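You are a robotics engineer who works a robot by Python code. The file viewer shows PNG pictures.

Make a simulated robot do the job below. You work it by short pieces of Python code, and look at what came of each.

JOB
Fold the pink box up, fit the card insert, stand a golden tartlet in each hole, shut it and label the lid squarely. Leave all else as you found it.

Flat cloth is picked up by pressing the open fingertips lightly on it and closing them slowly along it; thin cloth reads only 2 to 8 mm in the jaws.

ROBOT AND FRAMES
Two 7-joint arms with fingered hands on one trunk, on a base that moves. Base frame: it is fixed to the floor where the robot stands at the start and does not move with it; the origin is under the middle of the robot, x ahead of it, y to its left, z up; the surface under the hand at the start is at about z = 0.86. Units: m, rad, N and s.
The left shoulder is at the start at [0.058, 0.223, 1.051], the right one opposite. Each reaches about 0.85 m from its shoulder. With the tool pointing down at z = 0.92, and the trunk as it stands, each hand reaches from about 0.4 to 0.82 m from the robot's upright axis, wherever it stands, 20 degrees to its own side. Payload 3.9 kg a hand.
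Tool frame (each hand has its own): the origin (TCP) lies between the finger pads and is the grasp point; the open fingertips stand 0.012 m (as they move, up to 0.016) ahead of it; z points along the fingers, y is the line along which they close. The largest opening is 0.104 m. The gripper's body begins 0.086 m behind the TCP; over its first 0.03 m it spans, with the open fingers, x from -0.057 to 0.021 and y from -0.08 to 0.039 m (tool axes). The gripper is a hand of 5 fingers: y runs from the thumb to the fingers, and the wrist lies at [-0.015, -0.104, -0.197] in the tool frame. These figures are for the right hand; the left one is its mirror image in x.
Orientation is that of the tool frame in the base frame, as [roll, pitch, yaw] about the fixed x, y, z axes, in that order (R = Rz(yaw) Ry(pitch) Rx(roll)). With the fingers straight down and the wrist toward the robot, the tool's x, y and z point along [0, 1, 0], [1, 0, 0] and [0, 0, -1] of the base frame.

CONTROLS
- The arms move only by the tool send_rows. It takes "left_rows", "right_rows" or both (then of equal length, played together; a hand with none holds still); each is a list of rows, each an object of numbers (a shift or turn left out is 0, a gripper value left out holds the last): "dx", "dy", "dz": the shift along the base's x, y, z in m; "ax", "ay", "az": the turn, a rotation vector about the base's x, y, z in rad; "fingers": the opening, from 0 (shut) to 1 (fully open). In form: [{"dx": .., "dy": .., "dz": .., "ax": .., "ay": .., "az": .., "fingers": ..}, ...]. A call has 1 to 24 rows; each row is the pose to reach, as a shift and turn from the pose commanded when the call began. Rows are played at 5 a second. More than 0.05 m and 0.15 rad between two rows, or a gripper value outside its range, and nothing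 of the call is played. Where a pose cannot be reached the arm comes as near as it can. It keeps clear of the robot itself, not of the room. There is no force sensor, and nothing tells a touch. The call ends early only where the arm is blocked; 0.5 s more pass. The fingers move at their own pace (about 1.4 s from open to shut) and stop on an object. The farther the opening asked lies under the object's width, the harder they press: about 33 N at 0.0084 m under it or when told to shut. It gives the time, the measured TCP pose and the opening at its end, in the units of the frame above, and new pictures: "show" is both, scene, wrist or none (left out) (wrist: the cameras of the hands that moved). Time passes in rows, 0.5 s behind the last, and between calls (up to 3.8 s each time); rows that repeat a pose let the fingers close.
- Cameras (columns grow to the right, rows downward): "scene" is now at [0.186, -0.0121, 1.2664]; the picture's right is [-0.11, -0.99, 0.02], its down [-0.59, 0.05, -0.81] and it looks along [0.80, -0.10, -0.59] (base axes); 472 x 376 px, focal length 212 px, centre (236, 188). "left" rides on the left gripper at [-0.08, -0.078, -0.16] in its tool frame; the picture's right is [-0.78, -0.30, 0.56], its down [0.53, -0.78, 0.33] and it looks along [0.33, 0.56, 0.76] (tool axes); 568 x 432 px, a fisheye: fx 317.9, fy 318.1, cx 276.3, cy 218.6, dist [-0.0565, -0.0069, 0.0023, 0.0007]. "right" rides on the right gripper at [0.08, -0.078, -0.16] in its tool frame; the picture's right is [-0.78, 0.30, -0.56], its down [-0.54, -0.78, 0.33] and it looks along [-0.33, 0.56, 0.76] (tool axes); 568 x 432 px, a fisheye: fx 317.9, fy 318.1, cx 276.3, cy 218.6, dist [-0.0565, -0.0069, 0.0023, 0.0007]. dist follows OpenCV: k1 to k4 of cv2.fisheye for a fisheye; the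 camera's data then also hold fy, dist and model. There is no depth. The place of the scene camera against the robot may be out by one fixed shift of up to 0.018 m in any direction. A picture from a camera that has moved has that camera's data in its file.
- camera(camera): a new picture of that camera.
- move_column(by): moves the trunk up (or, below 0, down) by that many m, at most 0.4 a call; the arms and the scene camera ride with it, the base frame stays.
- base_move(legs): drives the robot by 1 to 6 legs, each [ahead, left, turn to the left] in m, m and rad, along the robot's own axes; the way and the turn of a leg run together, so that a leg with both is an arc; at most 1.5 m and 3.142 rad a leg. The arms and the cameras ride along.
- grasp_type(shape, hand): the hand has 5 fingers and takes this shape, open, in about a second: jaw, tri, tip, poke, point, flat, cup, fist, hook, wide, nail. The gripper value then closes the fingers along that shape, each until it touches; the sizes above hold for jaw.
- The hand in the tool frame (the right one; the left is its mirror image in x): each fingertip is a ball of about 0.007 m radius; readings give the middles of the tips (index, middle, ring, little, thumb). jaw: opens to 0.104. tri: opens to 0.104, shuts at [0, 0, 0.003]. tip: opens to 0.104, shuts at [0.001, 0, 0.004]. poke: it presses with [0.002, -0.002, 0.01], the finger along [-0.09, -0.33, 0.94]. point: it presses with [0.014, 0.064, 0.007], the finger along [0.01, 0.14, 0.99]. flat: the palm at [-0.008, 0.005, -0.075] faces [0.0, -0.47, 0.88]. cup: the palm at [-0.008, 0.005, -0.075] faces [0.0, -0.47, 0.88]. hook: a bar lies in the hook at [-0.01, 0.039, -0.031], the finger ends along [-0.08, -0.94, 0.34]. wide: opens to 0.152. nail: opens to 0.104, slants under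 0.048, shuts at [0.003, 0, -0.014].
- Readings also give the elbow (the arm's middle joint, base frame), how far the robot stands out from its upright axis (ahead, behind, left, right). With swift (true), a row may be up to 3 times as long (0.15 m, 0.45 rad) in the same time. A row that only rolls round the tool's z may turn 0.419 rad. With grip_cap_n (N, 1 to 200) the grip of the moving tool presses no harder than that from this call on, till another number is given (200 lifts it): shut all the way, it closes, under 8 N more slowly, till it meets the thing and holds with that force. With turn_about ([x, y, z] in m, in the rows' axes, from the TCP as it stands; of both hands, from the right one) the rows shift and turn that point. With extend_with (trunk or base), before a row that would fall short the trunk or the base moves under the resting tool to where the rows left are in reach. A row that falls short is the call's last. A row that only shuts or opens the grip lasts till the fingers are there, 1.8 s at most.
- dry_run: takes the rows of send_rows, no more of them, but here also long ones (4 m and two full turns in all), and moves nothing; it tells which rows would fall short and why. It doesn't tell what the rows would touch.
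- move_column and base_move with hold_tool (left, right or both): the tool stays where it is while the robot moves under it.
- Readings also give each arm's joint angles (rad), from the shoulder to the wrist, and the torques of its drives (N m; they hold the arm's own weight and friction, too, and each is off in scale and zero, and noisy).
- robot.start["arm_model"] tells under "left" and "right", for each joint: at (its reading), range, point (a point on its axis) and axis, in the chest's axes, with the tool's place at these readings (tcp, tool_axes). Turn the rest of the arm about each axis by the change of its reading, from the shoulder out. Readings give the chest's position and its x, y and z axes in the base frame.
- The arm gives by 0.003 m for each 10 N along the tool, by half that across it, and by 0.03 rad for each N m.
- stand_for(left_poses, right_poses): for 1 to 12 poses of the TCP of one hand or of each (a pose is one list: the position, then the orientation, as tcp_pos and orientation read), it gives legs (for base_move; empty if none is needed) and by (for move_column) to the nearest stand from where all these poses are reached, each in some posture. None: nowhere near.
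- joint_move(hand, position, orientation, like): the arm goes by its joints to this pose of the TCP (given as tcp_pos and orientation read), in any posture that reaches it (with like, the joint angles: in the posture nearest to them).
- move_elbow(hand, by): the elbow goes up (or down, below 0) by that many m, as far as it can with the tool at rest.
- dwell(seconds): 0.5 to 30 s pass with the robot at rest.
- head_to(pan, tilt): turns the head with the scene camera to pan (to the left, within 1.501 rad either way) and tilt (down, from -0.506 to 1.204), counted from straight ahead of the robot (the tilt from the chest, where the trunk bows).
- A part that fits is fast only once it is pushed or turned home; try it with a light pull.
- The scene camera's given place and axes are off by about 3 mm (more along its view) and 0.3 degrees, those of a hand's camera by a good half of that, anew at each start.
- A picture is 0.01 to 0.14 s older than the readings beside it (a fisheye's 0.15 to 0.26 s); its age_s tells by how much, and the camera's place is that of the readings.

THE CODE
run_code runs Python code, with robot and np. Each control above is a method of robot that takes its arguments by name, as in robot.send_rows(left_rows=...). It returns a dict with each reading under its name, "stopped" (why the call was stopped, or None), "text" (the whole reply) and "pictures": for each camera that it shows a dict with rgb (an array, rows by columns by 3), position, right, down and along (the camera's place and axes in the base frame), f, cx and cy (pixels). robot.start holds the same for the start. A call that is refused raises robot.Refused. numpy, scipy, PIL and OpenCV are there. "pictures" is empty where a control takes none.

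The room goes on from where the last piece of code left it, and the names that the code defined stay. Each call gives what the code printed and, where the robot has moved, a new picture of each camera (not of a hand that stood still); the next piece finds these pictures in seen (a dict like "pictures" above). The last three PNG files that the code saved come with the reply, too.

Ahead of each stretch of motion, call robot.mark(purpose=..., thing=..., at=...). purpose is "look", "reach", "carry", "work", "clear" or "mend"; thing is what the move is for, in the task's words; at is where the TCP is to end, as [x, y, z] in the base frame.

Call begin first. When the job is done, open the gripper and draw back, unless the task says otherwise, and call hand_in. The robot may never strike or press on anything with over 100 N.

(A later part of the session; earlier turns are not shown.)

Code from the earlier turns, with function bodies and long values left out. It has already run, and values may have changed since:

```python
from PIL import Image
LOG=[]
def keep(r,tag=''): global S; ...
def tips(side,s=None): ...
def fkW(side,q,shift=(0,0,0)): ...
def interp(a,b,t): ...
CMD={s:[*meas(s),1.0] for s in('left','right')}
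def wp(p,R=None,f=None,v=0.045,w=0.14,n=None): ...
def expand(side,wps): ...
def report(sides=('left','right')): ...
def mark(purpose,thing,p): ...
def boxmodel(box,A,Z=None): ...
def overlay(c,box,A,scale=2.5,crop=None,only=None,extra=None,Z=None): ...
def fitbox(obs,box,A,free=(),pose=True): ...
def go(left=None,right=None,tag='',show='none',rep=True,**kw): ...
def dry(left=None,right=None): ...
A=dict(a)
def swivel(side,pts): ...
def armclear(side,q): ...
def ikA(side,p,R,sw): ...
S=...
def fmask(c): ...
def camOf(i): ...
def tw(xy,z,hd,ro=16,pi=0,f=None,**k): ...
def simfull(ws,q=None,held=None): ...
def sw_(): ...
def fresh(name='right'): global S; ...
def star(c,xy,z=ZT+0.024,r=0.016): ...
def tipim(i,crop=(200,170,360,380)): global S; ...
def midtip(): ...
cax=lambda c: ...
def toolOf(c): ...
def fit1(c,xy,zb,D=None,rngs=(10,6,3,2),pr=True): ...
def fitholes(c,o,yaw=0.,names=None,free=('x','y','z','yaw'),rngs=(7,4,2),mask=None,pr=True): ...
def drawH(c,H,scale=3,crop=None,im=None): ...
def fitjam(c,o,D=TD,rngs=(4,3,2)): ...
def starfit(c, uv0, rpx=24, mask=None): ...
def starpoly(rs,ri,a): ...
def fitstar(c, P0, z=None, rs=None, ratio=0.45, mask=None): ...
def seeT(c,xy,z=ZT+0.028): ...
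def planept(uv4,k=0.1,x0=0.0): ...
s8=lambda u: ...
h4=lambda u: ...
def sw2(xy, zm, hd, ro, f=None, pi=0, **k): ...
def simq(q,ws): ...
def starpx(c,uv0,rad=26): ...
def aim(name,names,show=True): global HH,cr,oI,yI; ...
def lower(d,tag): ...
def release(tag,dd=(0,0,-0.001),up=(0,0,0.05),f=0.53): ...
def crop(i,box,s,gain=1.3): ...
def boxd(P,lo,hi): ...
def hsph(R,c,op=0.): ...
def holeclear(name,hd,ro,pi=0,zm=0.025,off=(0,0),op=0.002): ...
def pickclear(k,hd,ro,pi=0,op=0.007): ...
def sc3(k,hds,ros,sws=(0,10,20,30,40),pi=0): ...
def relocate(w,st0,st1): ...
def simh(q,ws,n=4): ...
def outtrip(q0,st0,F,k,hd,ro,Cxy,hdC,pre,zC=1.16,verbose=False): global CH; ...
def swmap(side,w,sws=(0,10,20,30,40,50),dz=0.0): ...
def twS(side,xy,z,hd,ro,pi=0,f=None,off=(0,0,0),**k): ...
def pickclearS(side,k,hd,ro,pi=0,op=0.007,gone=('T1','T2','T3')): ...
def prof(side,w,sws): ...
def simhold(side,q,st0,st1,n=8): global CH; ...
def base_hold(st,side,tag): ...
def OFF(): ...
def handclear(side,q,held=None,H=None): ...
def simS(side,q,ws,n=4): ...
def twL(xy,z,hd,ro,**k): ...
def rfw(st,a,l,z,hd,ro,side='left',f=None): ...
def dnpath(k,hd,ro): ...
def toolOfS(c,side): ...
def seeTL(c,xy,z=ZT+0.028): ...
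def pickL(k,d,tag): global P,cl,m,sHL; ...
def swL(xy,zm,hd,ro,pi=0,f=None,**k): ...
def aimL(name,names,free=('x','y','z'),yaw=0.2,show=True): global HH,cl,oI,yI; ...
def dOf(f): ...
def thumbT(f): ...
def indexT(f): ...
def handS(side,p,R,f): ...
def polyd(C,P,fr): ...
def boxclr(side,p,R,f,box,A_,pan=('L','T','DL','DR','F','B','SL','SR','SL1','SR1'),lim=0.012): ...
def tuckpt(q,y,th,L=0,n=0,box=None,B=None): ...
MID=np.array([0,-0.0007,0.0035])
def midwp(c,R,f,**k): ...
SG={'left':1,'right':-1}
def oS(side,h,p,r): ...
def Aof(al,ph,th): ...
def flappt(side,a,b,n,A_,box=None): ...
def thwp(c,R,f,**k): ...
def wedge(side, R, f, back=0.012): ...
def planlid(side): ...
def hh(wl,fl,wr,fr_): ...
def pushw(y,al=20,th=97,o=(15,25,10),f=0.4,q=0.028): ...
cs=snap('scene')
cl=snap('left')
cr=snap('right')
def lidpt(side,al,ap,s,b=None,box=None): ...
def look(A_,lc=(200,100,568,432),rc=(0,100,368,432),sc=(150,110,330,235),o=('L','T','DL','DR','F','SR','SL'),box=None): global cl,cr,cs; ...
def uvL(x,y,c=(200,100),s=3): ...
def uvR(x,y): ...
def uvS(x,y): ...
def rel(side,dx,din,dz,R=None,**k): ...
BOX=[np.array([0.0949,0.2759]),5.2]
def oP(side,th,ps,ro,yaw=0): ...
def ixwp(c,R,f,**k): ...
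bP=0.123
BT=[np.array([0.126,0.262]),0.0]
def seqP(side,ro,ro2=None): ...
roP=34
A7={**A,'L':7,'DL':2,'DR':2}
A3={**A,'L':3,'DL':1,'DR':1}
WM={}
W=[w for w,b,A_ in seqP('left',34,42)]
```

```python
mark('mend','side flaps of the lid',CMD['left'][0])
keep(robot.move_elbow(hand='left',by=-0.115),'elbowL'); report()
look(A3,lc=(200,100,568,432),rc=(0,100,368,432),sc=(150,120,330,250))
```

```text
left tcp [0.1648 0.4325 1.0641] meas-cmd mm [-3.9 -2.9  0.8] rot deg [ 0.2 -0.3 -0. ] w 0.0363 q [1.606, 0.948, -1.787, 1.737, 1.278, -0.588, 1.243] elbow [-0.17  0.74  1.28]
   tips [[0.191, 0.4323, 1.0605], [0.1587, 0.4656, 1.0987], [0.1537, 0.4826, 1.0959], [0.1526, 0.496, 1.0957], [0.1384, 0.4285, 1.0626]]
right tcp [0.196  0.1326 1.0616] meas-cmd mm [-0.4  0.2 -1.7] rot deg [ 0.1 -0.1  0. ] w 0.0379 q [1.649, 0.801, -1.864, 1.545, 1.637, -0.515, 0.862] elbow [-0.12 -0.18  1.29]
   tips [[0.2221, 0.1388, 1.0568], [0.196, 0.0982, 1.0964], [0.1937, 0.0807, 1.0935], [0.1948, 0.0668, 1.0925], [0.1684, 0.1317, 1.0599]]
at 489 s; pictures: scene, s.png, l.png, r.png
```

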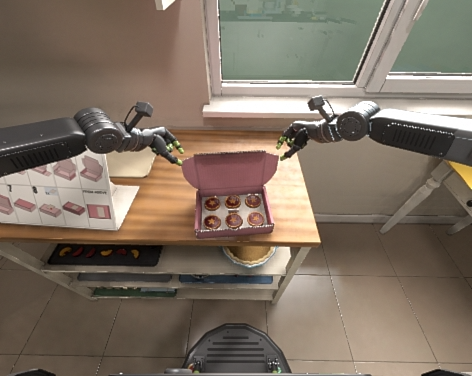

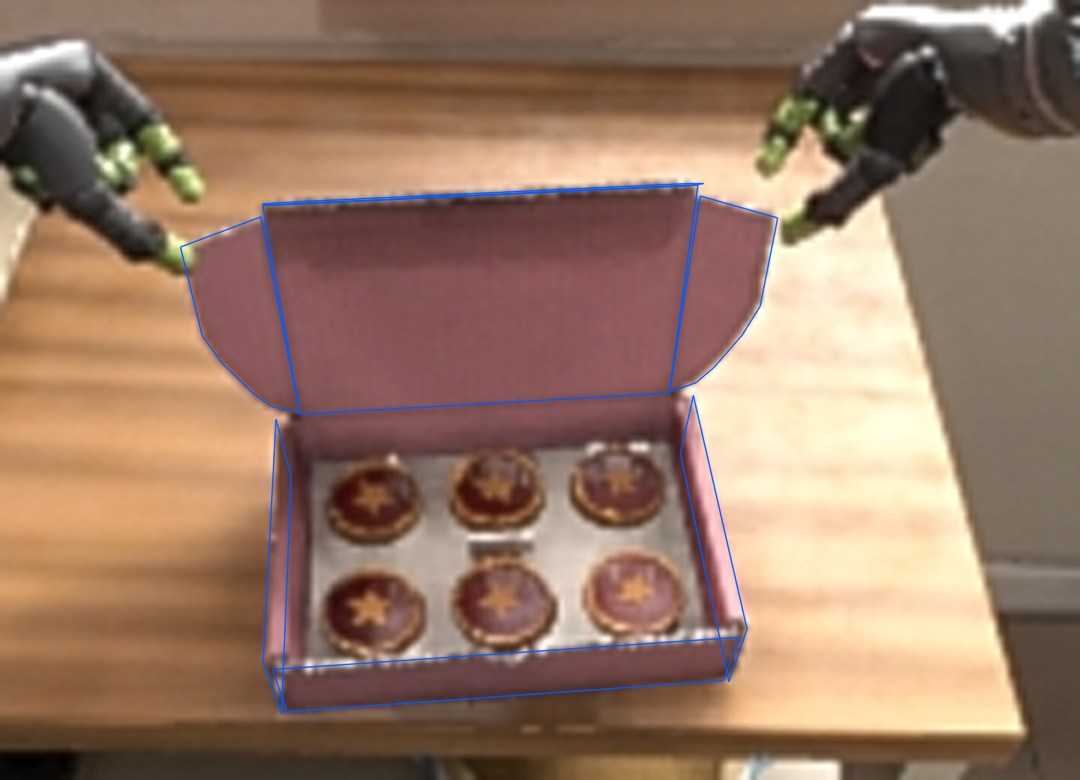

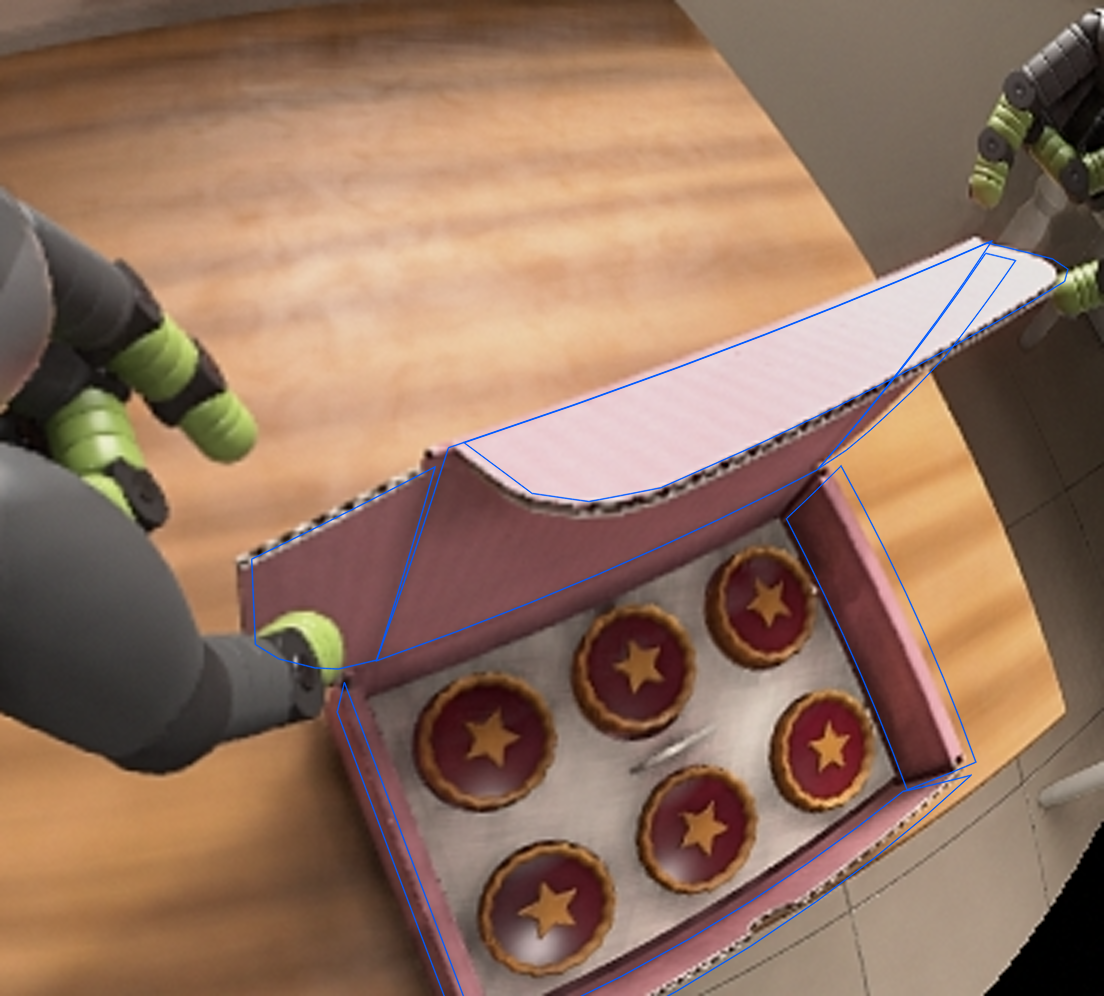

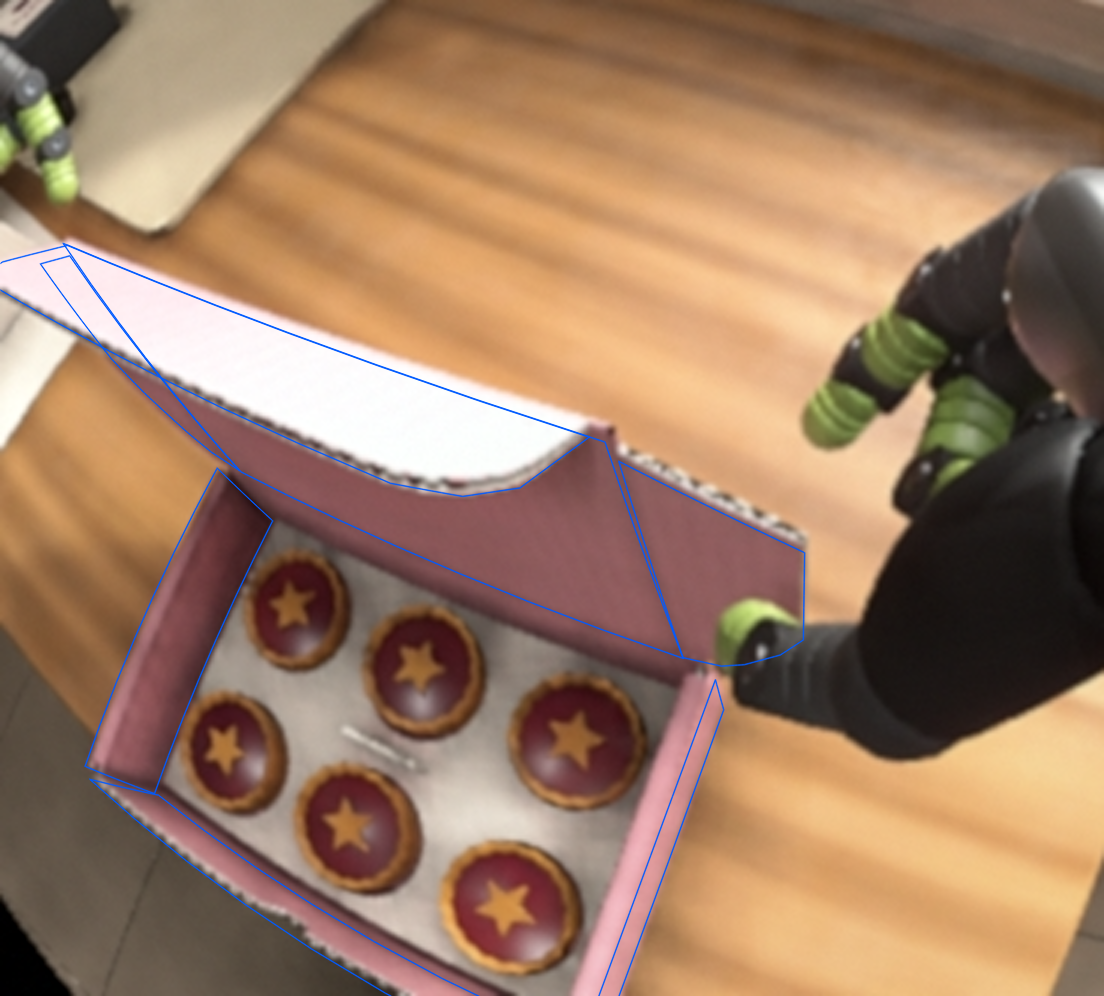

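```python
OF={'left':np.array([0.004,0.0045,-0.001]),'right':np.array([0.002,0,0.0012])}
A3={**A,'L':2.5,'DL':1,'DR':1}
W1={s:[midwp(flappt(s,0.029,bP,0,A3)+OF[s],oP(s,0,2,roP,BOX[1]),0.22,n=2)] for s in SG}
for s in SG: W1[s].append(wp(W1[s][0]['p'],W1[s][0]['R'],0.0,n=1))
mark('reach','side flaps of the lid',W1['left'][-1]['p'])
go(left=W1['left'],right=W1['right'],tag='pinchFlaps',grip_cap_n=20)
A99=Aof(99,2,51)
W2={s:[midwp(flappt(s,0.0285,bP,0,A99,BT)+OF[s]+[0,0,0.0005],oP(s,3,6,roP),0.0,n=5)] for s in SG}
mark('mend','pink box',W2['left'][-1]['p'])
go(left=W2['left'],right=W2['right'],tag='pushBack')
print(S['left_joint torques'],S['right_joint torques'])
look(A99,lc=(200,100,568,432),rc=(0,100,368,432),sc=(150,110,330,240),box=BT)
```

```text
pinchFlaps rows 3 t 492.7
left tcp [0.1714 0.425  1.0396] meas-cmd mm [-3.  -2.  -0.7] rot deg [ 0.1 -0.3 -0. ] w 0.0 q [1.553, 0.908, -1.791, 1.695, 1.229, -0.552, 1.271] elbow [-0.17  0.73  1.27]
   tips [[0.1756, 0.4218, 1.0372], [0.1672, 0.4654, 1.0821], [0.1638, 0.4827, 1.0805], [0.1608, 0.4945, 1.0788], [0.1645, 0.4224, 1.0369]]
right tcp [0.1973 0.1453 1.0403] meas-cmd mm [-0.3 -0.1 -2.2] rot deg [ 0.1 -0.1  0. ] w 0.0 q [1.614, 0.764, -1.878, 1.531, 1.574, -0.473, 0.922] elbow [-0.12 -0.17  1.28]
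   tips [[0.2032, 0.1499, 1.0367], [0.1995, 0.1054, 1.0832], [0.1974, 0.0886, 1.079], [0.1992, 0.0753, 1.0776], [0.1927, 0.1462, 1.0387]]
pushBack rows 5 t 494.3
left tcp [0.2312 0.4036 1.0402] meas-cmd mm [-0.8 -1.6  0.7] rot deg [ 0.1 -0.1  0.4] w 0.0 q [1.562, 0.698, -1.777, 1.358, 1.6, -0.599, 0.934] elbow [-0.12  0.68  1.27]
   tips [[0.2352, 0.4002, 1.0375], [0.2316, 0.4439, 1.0843], [0.2283, 0.4613, 1.0815], [0.2251, 0.4733, 1.0797], [0.2243, 0.4032, 1.0381]]
right tcp [0.2295 0.1223 1.0413] meas-cmd mm [-0.6 -1.  -0.4] rot deg [0.  0.  0.1] w 0.0 q [1.635, 0.717, -1.89, 1.401, 1.625, -0.545, 0.988] elbow [-0.11 -0.16  1.29]
   tips [[0.2357, 0.1261, 1.0372], [0.2302, 0.0828, 1.0846], [0.2258, 0.0655, 1.0815], [0.225, 0.0532, 1.0799], [0.2249, 0.1239, 1.0401]]
[17.24, -0.09, 7.95, 0.93, 0.04, 1.09, 0.04] [19.72, -1.77, 8.49, -1.16, 0.25, 1.3, 0.09]
at 494 s; pictures: scene, right, left, s.png, l.png, r.png
```

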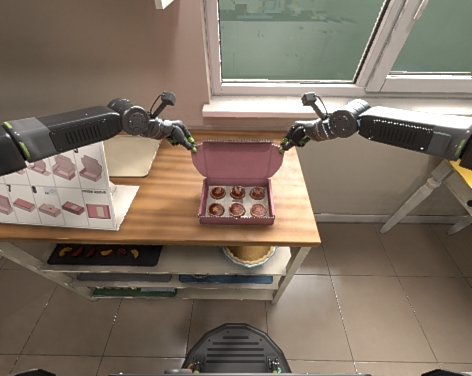

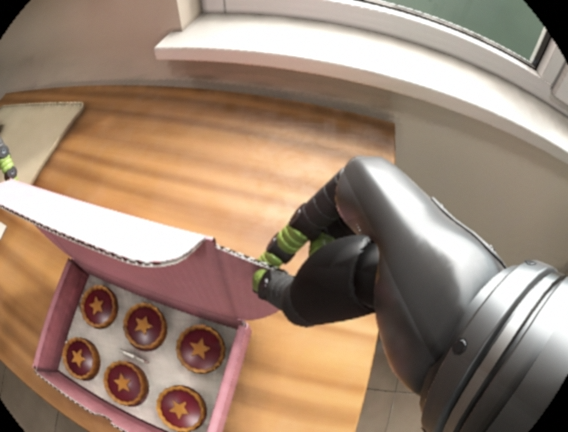

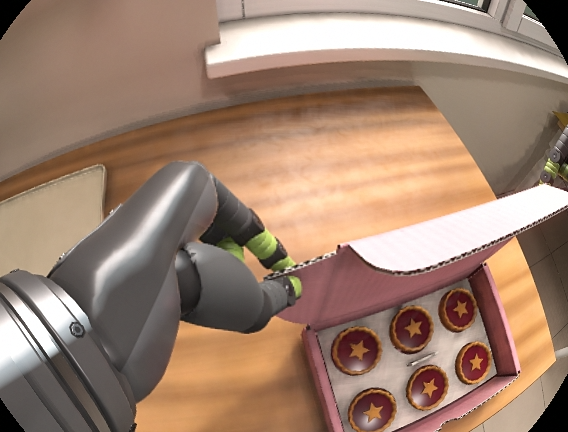

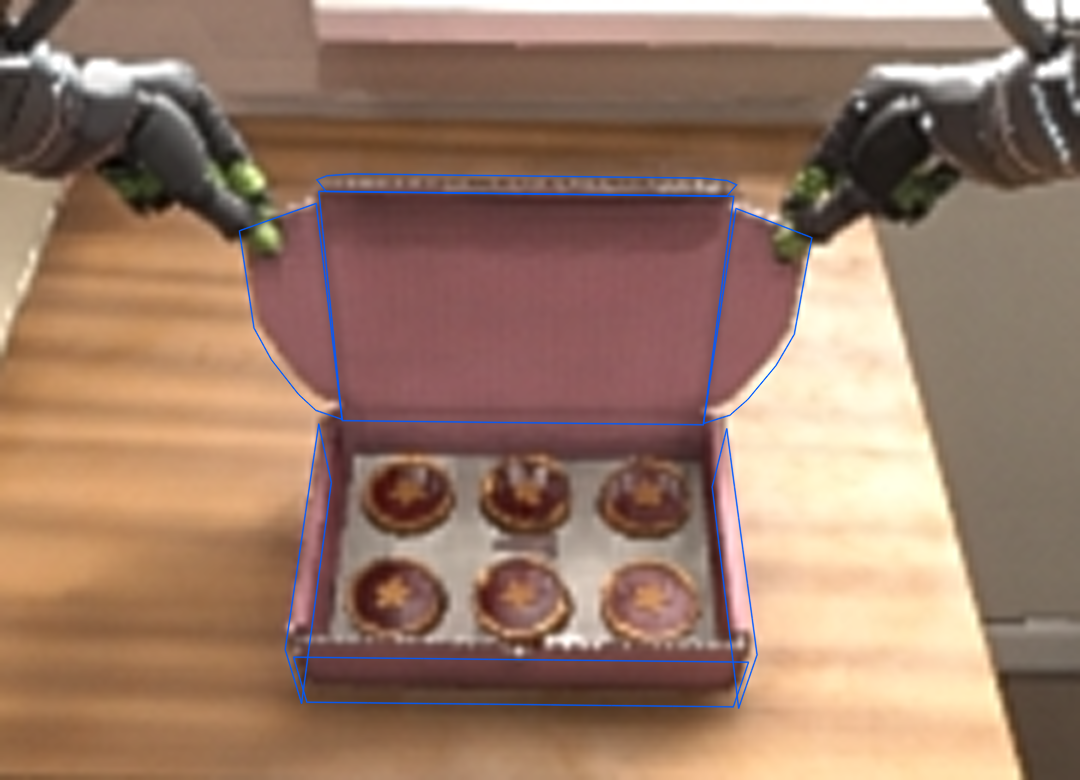

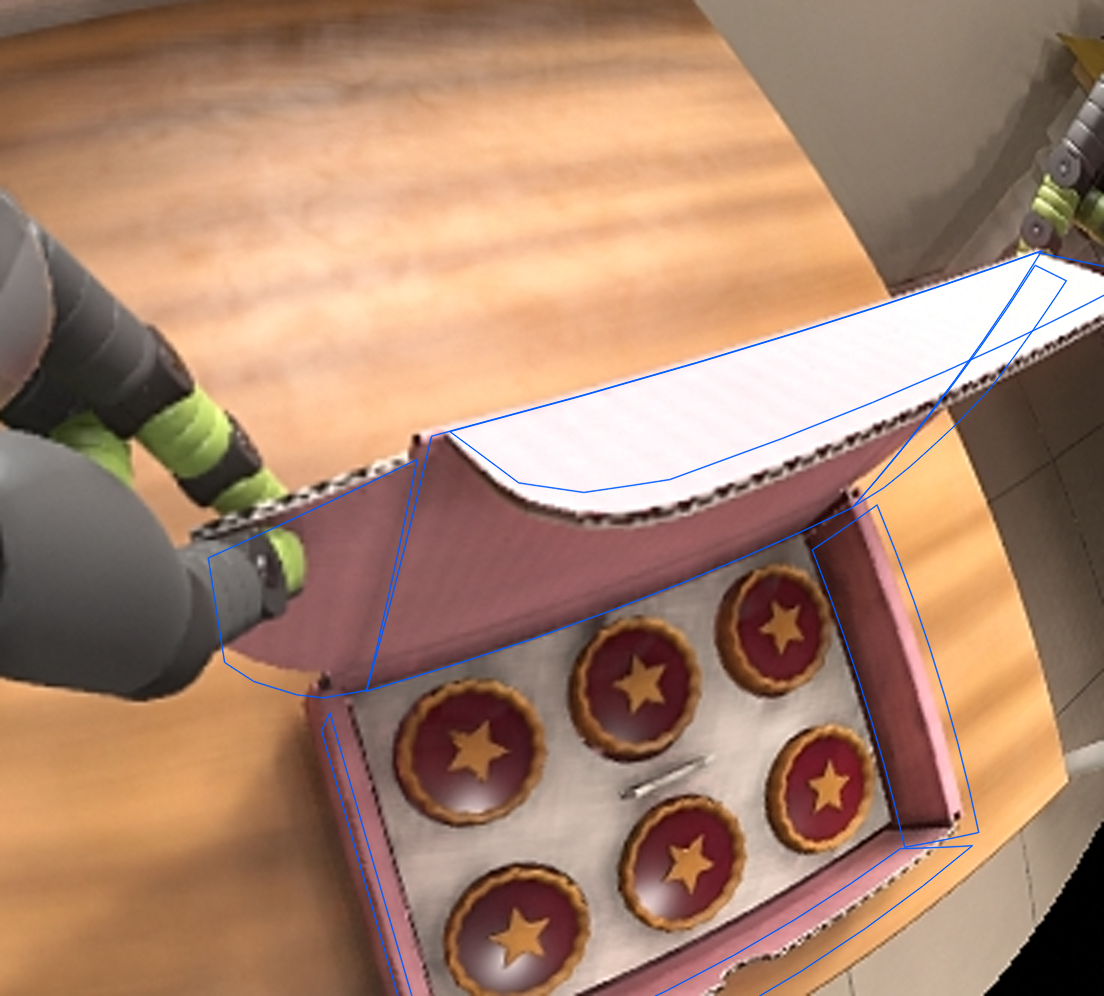

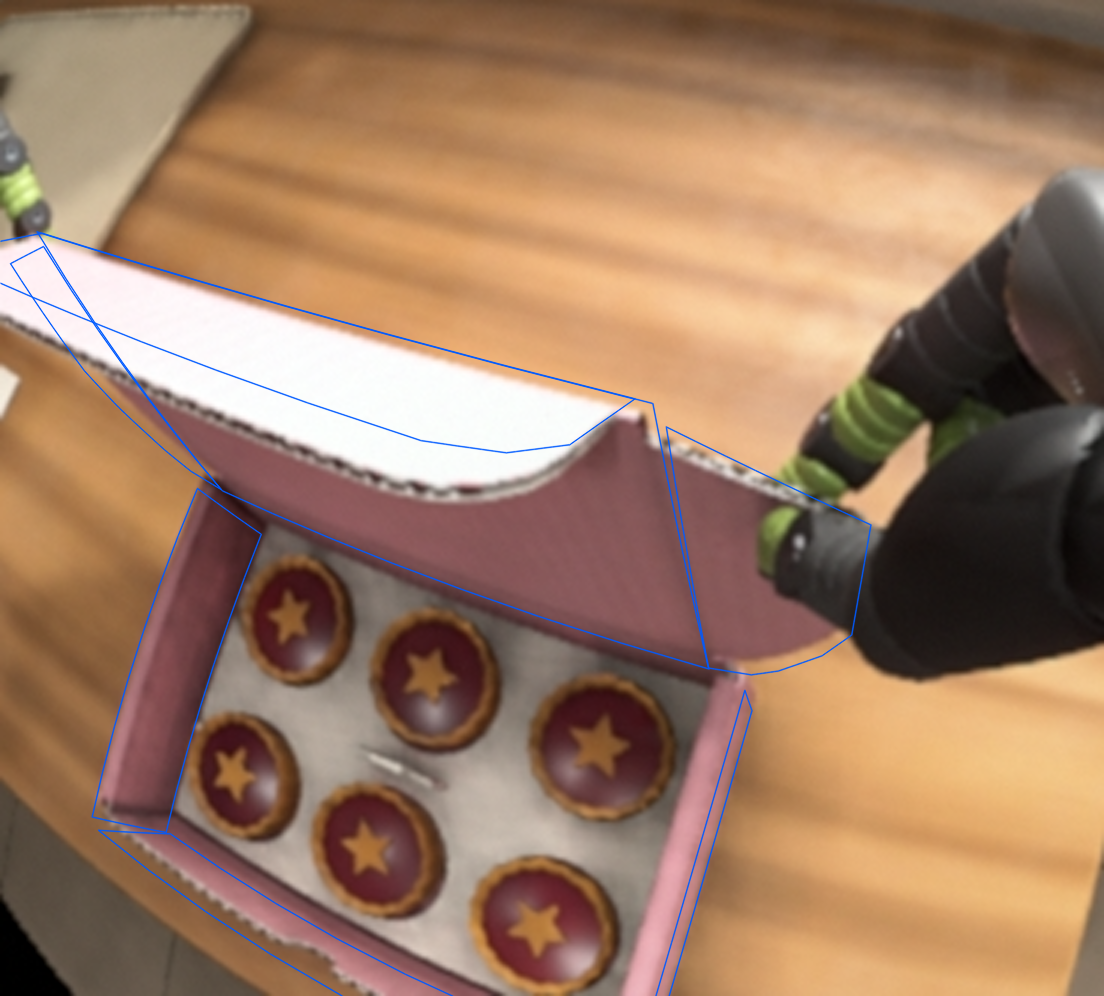

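```python
def uS(x,y): return uvL(x,y,(150,110),6)
obs=[(cl,'L',(0.152,0.1082),uvL(420,441)),(cl,'DL',(0.0442,0.129),uvL(196,535)),(cl,'L',(0,0.1082),uvL(340,683)),(cl,'F',(0.0535,-0.117),uvL(957,818)),
     (cr,'L',(0.152,-0.1082),uvR(640,414)),(cr,'F',(0.0535,0.117),uvR(104,808)),
     (cs,'F',(0.0535,0.117),uS(294,641)),(cs,'F',(0.0535,-0.117),uS(745,642)),(cs,'F',(0,-0.117),uS(735,686)),(cs,'F',(0,0.117),uS(305,681)),(cs,'DL',(0.0442,0.067),uS(258,322)),(cs,'DR',(0.0442,0.067),uS(790,326))]
b1,a1=fitbox(obs,[np.array([0.136,0.263]),0],Aof(95,0,51),free=('L',))
BOX=[np.array(b1[0]),float(b1[1])]; A['L']=float(a1['L']); al0=95-A['L']
P,fr=boxmodel(BOX,Aof(al0,0,51)); pin={}
for s,k in(('left','DL'),('right','DR')):
    t=tips(s)[[0,4]].mean(0)-fr[k][0]; pin[s]=np.array([t@fr[k][1],t@fr[k][2],t@fr[k][3]]); print(s,'pinch a,b,n',pin[s].round(4))
base={s:CMD[s][0]+CMD[s][1]@MID-flappt(s,pin[s][0],pin[s][1],0,Aof(al0,0,51)) for s in SG}; print(base)
FO=[(9,14,0.002,0.001),(21,26,0.004,0.002),(35,32,0.005,0.002),(50,35,0.005,0.002)]
W3={s:[midwp(flappt(s,pin[s][0],pin[s][1],0,Aof(al0,ph,51))+base[s]+[0,-SG[s]*e,-dz],oP(s,th,4,roP),0.0,w=0.11) for ph,th,e,dz in FO] for s in SG}
mark('work','side flaps of the lid',W3['left'][-1]['p'])
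go(left=W3['left'],right=W3['right'],tag='foldFlaps1')
print(S['left_joint torques'],S['right_joint torques'])
look(Aof(al0,48,51),lc=(200,100,568,432),rc=(0,100,368,432),sc=(150,110,330,240))
```

```text
fit [array([0.1371, 0.264 ]), np.float64(-0.04187896422239979)] {'L': 0.7} res [1.6 4.2 8.2 3.7 3.6 1.6 0.6 0.6 1.4 0.5 1.2 0.3]
left pinch a,b,n [ 0.0296  0.1227 -0.0004]
right pinch a,b,n [ 0.0307  0.1236 -0.0011]
{'left': array([ 0.0018,  0.0015, -0.0012]), 'right': array([-0.0001,  0.0003,  0.0001])}
foldFlaps1 rows 6 t 496.0
left tcp [0.2061 0.3956 1.0415] meas-cmd mm [-2.1  5.9  2.2] rot deg [0.4 0.1 0.9] w 0.0 q [1.587, 0.672, -1.808, 1.71, 0.778, -1.025, 2.159] elbow [-0.11  0.67  1.28]
   tips [[0.2134, 0.3967, 1.038], [0.1841, 0.4272, 1.0873], [0.1721, 0.4403, 1.0851], [0.1629, 0.4488, 1.0836], [0.2012, 0.3991, 1.0383]]
right tcp [0.2072 0.1314 1.0423] meas-cmd mm [ 1.9 -7.9  0.8] rot deg [-0.6 -0.2 -0.7] w 0.0 q [1.679, 0.667, -1.936, 1.735, 0.789, -0.995, 2.258] elbow [-0.1  -0.15  1.3 ]
   tips [[0.2151, 0.1295, 1.0382], [0.1854, 0.1004, 1.088], [0.1726, 0.0877, 1.0854], [0.1645, 0.0771, 1.084], [0.2039, 0.1281, 1.0398]]
[15.57, -8.31, 10.18, 5.49, 0.14, 3.29, 0.11] [17.36, -9.62, 10.63, 3.31, 0.19, 3.55, 0.07]
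at 496 s; pictures: scene, right, left, s.png, l.png, r.png
```

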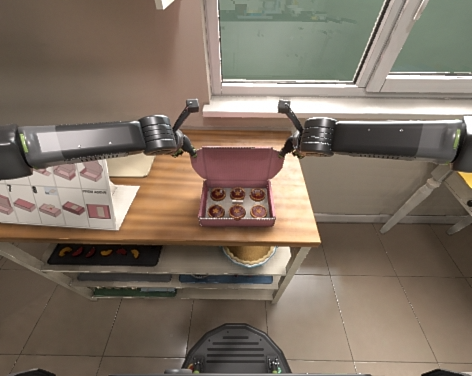

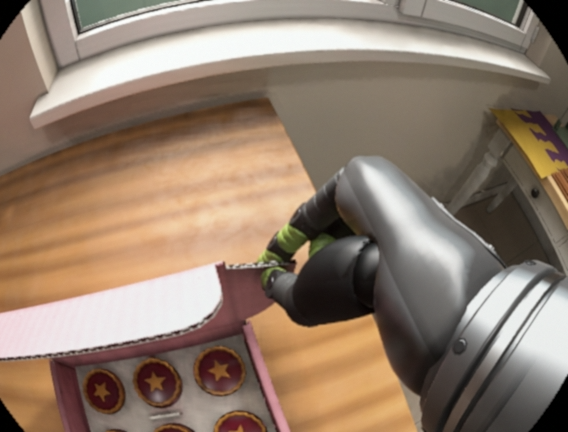

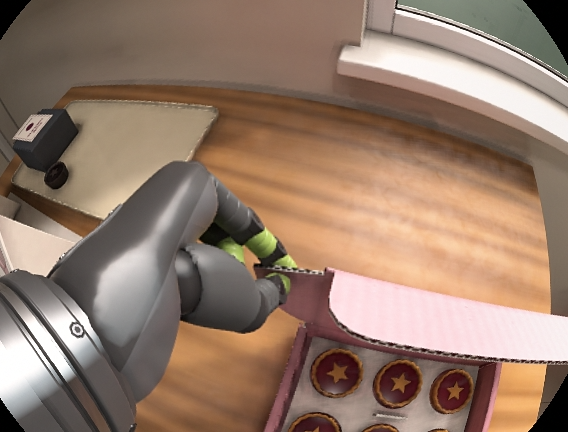

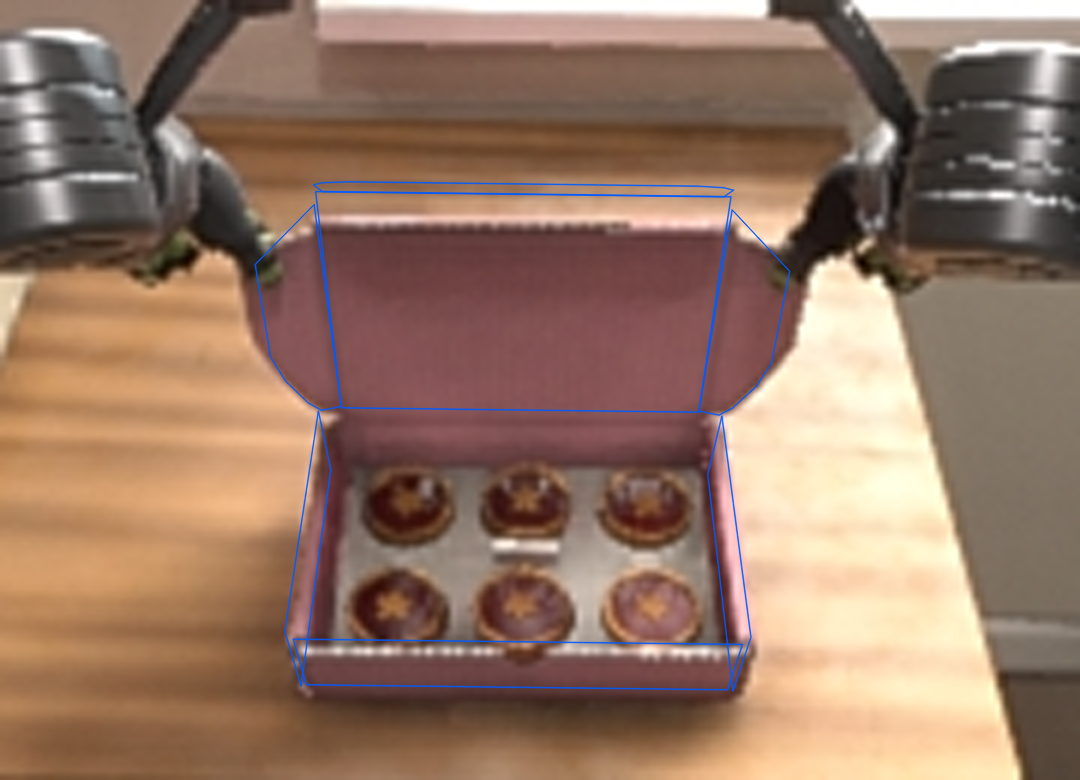

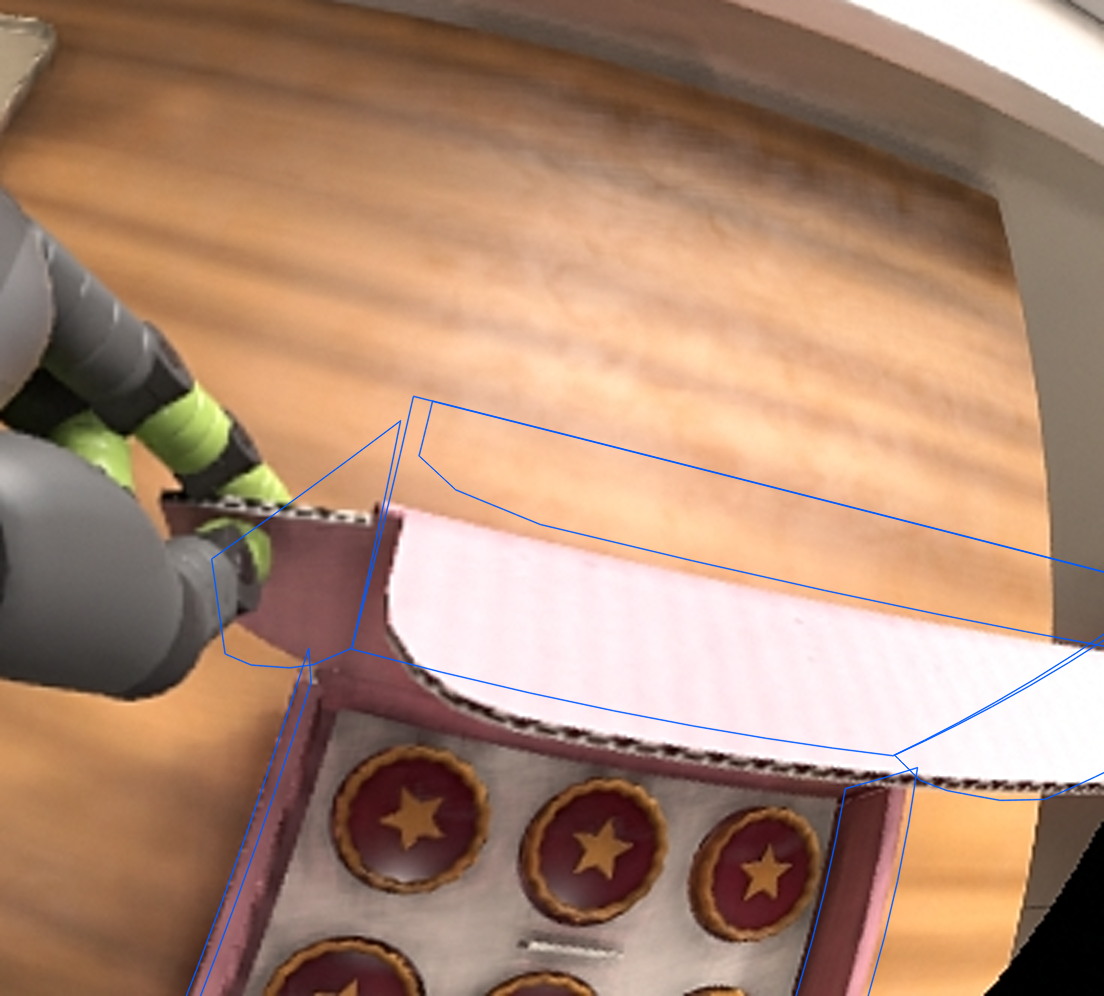

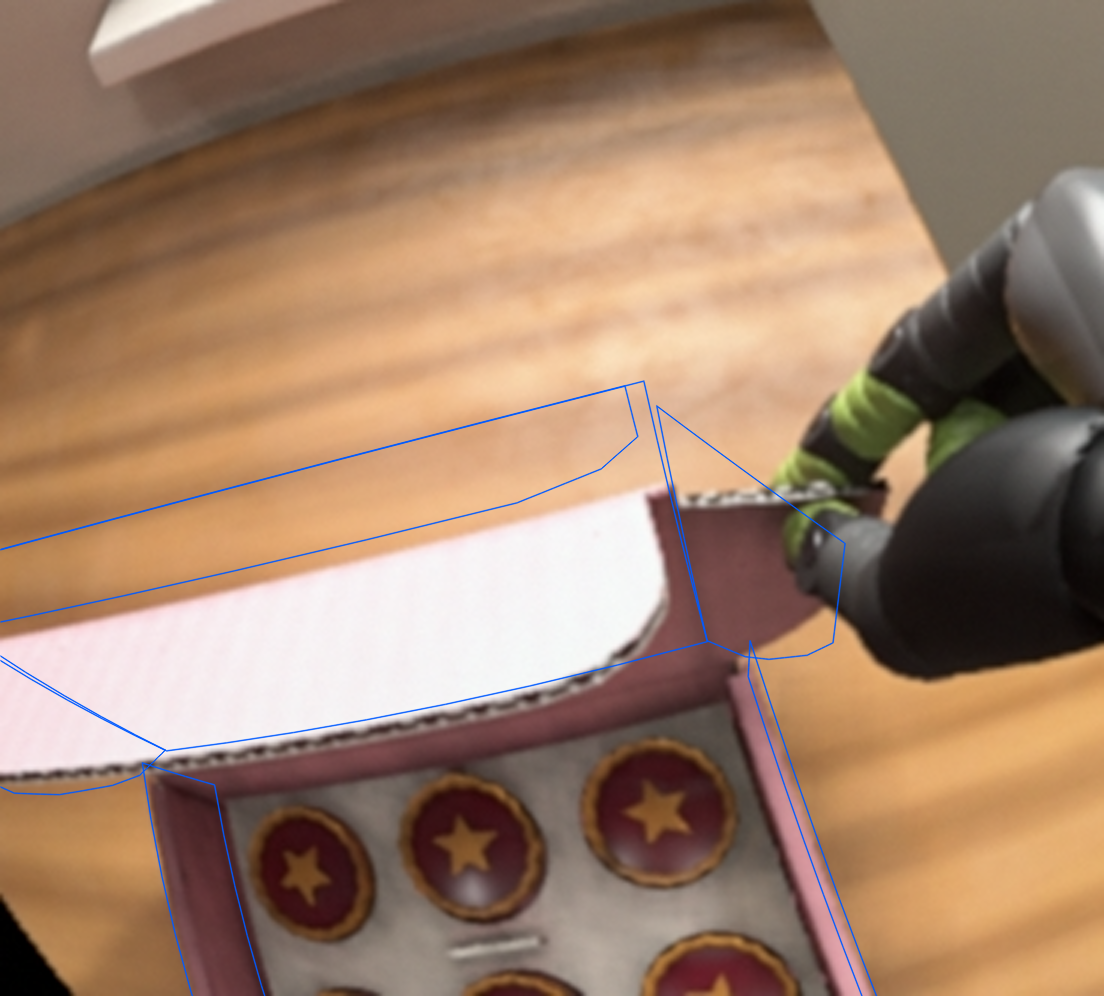

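```python
obs=[(cl,'L',(0.152,0.1082),uvL(382,510)),(cl,'DL',(0.0442,0.129),uvL(165,496)),(cl,'L',(0,0.1082),uvL(335,672)),
     (cr,'L',(0.152,-0.1082),uvR(668,490)),(cr,'DR',(0.0442,0.129),uvR(886,486)),(cr,'L',(0,-0.1082),uvR(722,660)),
     (cs,'F',(0.0535,0.117),uS(295,652)),(cs,'F',(0.0535,-0.117),uS(748,652)),(cs,'F',(0,-0.117),uS(738,696)),(cs,'F',(0,0.117),uS(306,692))]
b1,a1=fitbox(obs,[np.array([0.132,0.263]),0],Aof(88,13,51),free=('L','DL','DR'))
P,fr=boxmodel(b1,a1)
for s,k in(('left','DL'),('right','DR')):
    for i in(0,4):
        t=tips(s)[i]-fr[k][0]; print(s,i,np.round([t@fr[k][1],t@fr[k][2],t@fr[k][3]],4),S[s+'_fingertips'][i])
def dforce(side,s1,s0):
    q=np.array(s1[side+'_joint angles']); p,R,pts,axs=fkW(side,q); J=np.cross(axs,p-pts)
    d=np.array(s1[side+'_joint torques'])-np.array(s0[side+'_joint torques']); w=np.array([.3,.3,.5,.5,2,2,2])
    return np.linalg.lstsq(J*w[:,None],d*w,rcond=None)[0].round(1)
for s in SG: print(s,dforce(s,LOG[-1][1],LOG[-2][1]))
```

```text
fit [array([0.1295, 0.2638]), np.float64(0.3133983519035247)] {'L': 6.6, 'DL': 0.4, 'DR': 4.0} res [0.7 1.9 2.7 1.2 2.8 3.4 0.5 0.8 1.5 0.9]
left 0 [ 0.0242  0.1225 -0.0054] [-0.0013, 0.0068, 0.0044]
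left 4 [0.0268 0.1231 0.0068] [0.0066, -0.0017, -0.0002]
right 0 [ 0.0261  0.1226 -0.0074] [0.0007, 0.0077, 0.0048]
right 4 [0.0282 0.1245 0.0037] [-0.0053, -0.0007, -0.0002]
left [  1.6 -11.1  -0.6]
right [ 2.3 11.6 -2.1]
at 496 s; pictures: none, as the robot has not moved
```

```python
BOX=[np.array([0.1295,0.2638]),0.3]; A['L']=3
o=('L','T','DL','DR','F','SR','SL')
Image.fromarray(np.hstack([overlay(cl,b1,a1,scale=3,crop=(200,220,420,400),only=o),overlay(cr,b1,a1,scale=3,crop=(130,220,350,400),only=o)])).save('l.png')
for th,ro in((50,34),(58,34),(65,34),(50,50),(58,45),(58,55),(50,65),(45,75),(65,45)):
    A_=Aof(91,0,51); m=np.radians(th); f=(0.016/np.cos(m)-0.0135)/0.105
    out=[]
    ws={}
    for s in SG:
        w=midwp(flappt(s,0.023,0.118,0,A_),oP(s,th,0,ro),f); ws[s]=w
        r=simS(s,S[s+'_joint angles'],[w]); out.append((r[0].round(2).tolist(),r[1],r[2],r[3],r[5]))
    A6=Aof(91,62,51); w6={s:midwp(flappt(s,0.024,0.118,0,A6),oP(s,th,0,ro),0) for s in SG}
    print(th,ro,round(f,2),boxclr('left',ws['left']['p'],ws['left']['R'],f,BOX,A_,lim=0.008),boxclr('left',w6['left']['p'],w6['left']['R'],0.02,BOX,A6,lim=0.008),hh(w6['left'],0,w6['right'],0)); print('    ',out)
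```

```text
50 34 0.11 {'th-L': 6.4, 'idx-DL': 0.2, 'th-DL': -1.0} {'idx-DL': -0.2, 'th-DL': -1.0, 'curl-DL': 6.9} 0.106
     [([1.54, 0.58, -1.8, 1.7, 0.64, -1.25, 2.45], {}, 0.55, 0.0, 9), ([1.63, 0.57, -1.92, 1.72, 0.68, -1.22, 2.54], {}, 0.46, 0.0, 15)]
58 34 0.16 {'th-L': 3.7, 'th-T': 5.8, 'idx-DL': -0.8, 'th-DL': -1.0} {'idx-DL': -0.0, 'th-DL': -0.9, 'curl-DL': 5.7} 0.087
     [([1.54, 0.52, -1.79, 1.68, 0.65, -1.38, 2.56], {}, 0.44, 0.0, 9), ([1.62, 0.51, -1.91, 1.69, 0.71, -1.35, 2.64], {}, 0.36, 0.0, 15)]
65 34 0.23 {'th-L': 0.7, 'th-T': 1.6, 'idx-DL': -0.3, 'th-DL': -1.0} {'idx-DL': -0.0, 'th-DL': -0.9, 'curl-DL': 5.2} 0.057
     [([1.53, 0.47, -1.78, 1.64, 0.67, -1.49, 2.64], {}, 0.36, 0.0, 8), ([1.57, 0.47, -1.84, 1.65, 0.71, -1.48, 2.69], {}, 0.31, 0.0, 11)]
50 50 0.11 {'th-L': 6.3, 'idx-DL': -0.8, 'th-DL': -1.1} {'idx-DL': -0.2, 'th-DL': -1.0, 'curl-DL': 5.6} 0.17
     [([1.37, 0.69, -1.7, 1.8, 0.28, -1.15, 2.68], {}, 0.32, 0.0, 3), ([1.34, 0.7, -1.67, 1.82, 0.27, -1.19, 2.68], {}, 0.32, 0.0, 2)]
58 45 0.16 {'th-L': 3.6, 'idx-DL': -1.7, 'th-DL': -1.1} {'idx-DL': -0.0, 'th-DL': -0.9, 'curl-DL': 4.2} 0.124
     [([1.4, 0.6, -1.7, 1.76, 0.39, -1.35, 2.68], {}, 0.32, 0.0, 3), ([1.38, 0.61, -1.67, 1.78, 0.38, -1.39, 2.68], {}, 0.32, 0.0, 1)]
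58 55 0.16 {'th-L': 3.5, 'idx-DL': -2.3, 'th-DL': -1.1} {'idx-DL': -0.0, 'th-DL': -0.9, 'curl-DL': 4.6} 0.147
     [([1.13, 0.64, -1.45, 1.81, 0.1, -1.33, 2.68], {}, 0.32, 0.0, -10), ([1.11, 0.65, -1.42, 1.82, 0.09, -1.36, 2.68], {}, 0.32, 0.0, -11)]
50 65 0.11 {'th-L': 6.2, 'idx-DL': -1.8, 'th-DL': -1.1} {'idx-DL': -0.2, 'th-DL': -1.0, 'curl-DL': 7.5} 0.209
     [([0.9, 0.71, -1.25, 1.82, -0.12, -1.04, 2.68], {}, 0.32, 0.0, -17), ([0.88, 0.72, -1.23, 1.83, -0.13, -1.07, 2.68], {}, 0.32, 0.0, -18)]
45 75 0.09 {'th-L': 7.5, 'idx-DL': -1.0, 'th-DL': -1.1} {'idx-DL': -0.4, 'th-DL': -1.1} 0.212
     [([0.63, 0.67, -0.96, 1.77, -0.32, -0.76, 2.68], {}, 0.33, 0.0, -28), ([0.61, 0.68, -0.94, 1.79, -0.34, -0.79, 2.68], {}, 0.32, 0.0, -29)]
65 45 0.23 {'th-L': 0.6, 'idx-DL': -0.7, 'th-DL': -1.1} {'idx-DL': -0.0, 'th-DL': -0.9, 'curl-DL': 3.6} 0.08
     [([1.31, 0.54, -1.58, 1.73, 0.35, -1.51, 2.68], {}, 0.32, 0.0, -4), ([1.29, 0.55, -1.55, 1.74, 0.34, -1.55, 2.68], {}, 0.32, 0.0, -5)]
at 496 s; pictures: l.png
```

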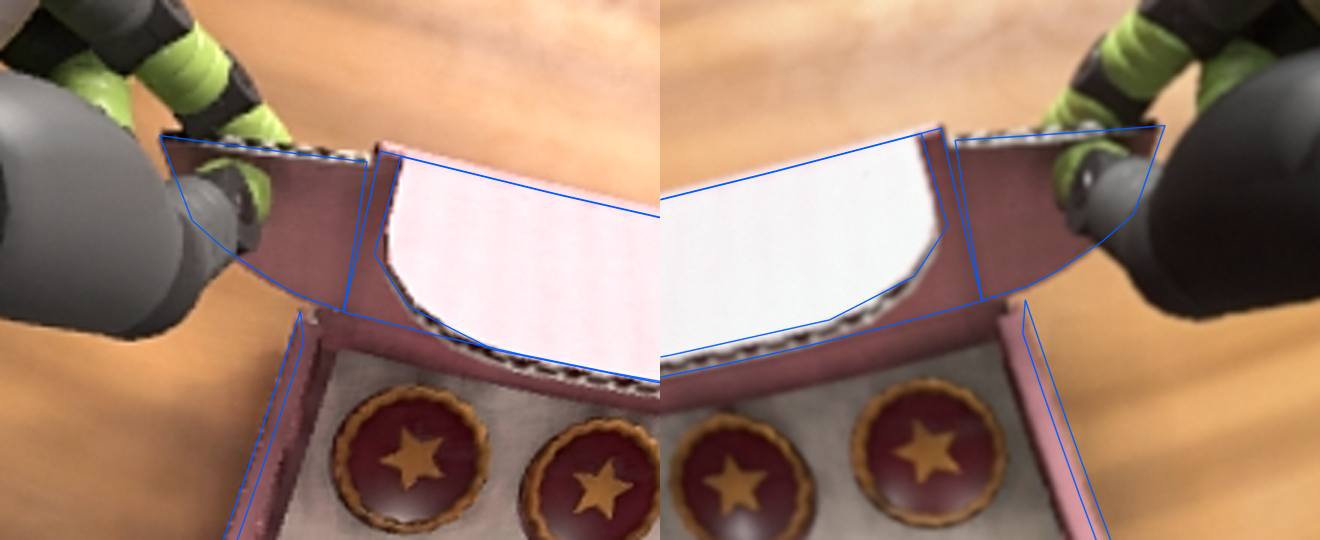

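```python
OF={'left':np.array([0.002,0.002,-0.001]),'right':np.array([0.0,0,0.0005])}
A0=Aof(92,0,51); bP=0.119
W4={}
for s in SG:
    W4[s]=[rel(s,0.002,-0.009,0.002,n=1),
           midwp(flappt(s,0.026,0.121,0.001,A0)+OF[s],oP(s,41,3,36),0.13,n=1),
           midwp(flappt(s,0.025,0.120,0.001,A0)+OF[s],oP(s,49,2,39),0.2,n=1),
           midwp(flappt(s,0.024,bP,0.002,A0)+OF[s],oP(s,57,2,41),0.2,n=1),
           midwp(flappt(s,0.024,bP,0.0,Aof(92,15,51))+OF[s],oP(s,59,2,42),0.0,n=1)]
    W4[s][1]['w']=W4[s][2]['w']=W4[s][3]['w']=0.149
    print([np.round(x[0],3).tolist() for x in expand(s,W4[s])])
mark('work','side flaps of the lid',W4['left'][-1]['p'])
go(left=W4['left'],right=W4['right'],tag='foldFlaps2',grip_cap_n=33)
print(S['left_joint torques'],S['right_joint torques'],S['left_fingertips'][0],S['left_fingertips'][4],S['right_fingertips'][0],S['right_fingertips'][4])
look(Aof(94,28,51),lc=(200,150,500,400),rc=(60,150,360,400),sc=(150,110,330,240))
```

```text
[[0.21, 0.399, 1.041], [0.216, 0.402, 1.038], [0.216, 0.402, 1.038], [0.216, 0.401, 1.037], [0.214, 0.4, 1.036], [0.21, 0.399, 1.036]]
[[0.207, 0.13, 1.044], [0.216, 0.128, 1.04], [0.215, 0.129, 1.039], [0.215, 0.129, 1.039], [0.214, 0.13, 1.038], [0.209, 0.131, 1.038]]
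foldFlaps2 rows 6 t 497.8
left tcp [0.2075 0.3962 1.0381] meas-cmd mm [-2.6 -3.2  1.8] rot deg [-0.   0.1  0.1] w 0.003 q [1.517, 0.567, -1.798, 1.754, 0.553, -1.367, 2.69] elbow [-0.09  0.65  1.26]
   tips [[0.2126, 0.3983, 1.0373], [0.1709, 0.415, 1.0742], [0.1536, 0.4212, 1.069], [0.1435, 0.4268, 1.0663], [0.2022, 0.3919, 1.0344]]
right tcp [0.2097 0.1309 1.0393] meas-cmd mm [ 0.3 -0.1  1.5] rot deg [0.2 0.2 0.3] w 0.0019 q [1.573, 0.564, -1.864, 1.768, 0.586, -1.367, 2.749] elbow [-0.08 -0.12  1.27]
   tips [[0.2166, 0.1269, 1.0382], [0.1728, 0.1117, 1.0753], [0.1564, 0.1053, 1.0707], [0.1468, 0.0986, 1.0677], [0.2057, 0.1348, 1.0365]]
[15.86, 1.51, 6.53, 0.25, -0.78, -0.36, -0.13] [18.76, 0.72, 7.04, -1.45, -0.84, -0.38, -0.01] [-0.0021, 0.0044, 0.0027] [0.0042, -0.0063, 0.0014] [0.0023, 0.0071, 0.0032] [-0.003, -0.0053, 0.0013]
at 498 s; pictures: scene, right, left, s.png, l.png, r.png
```

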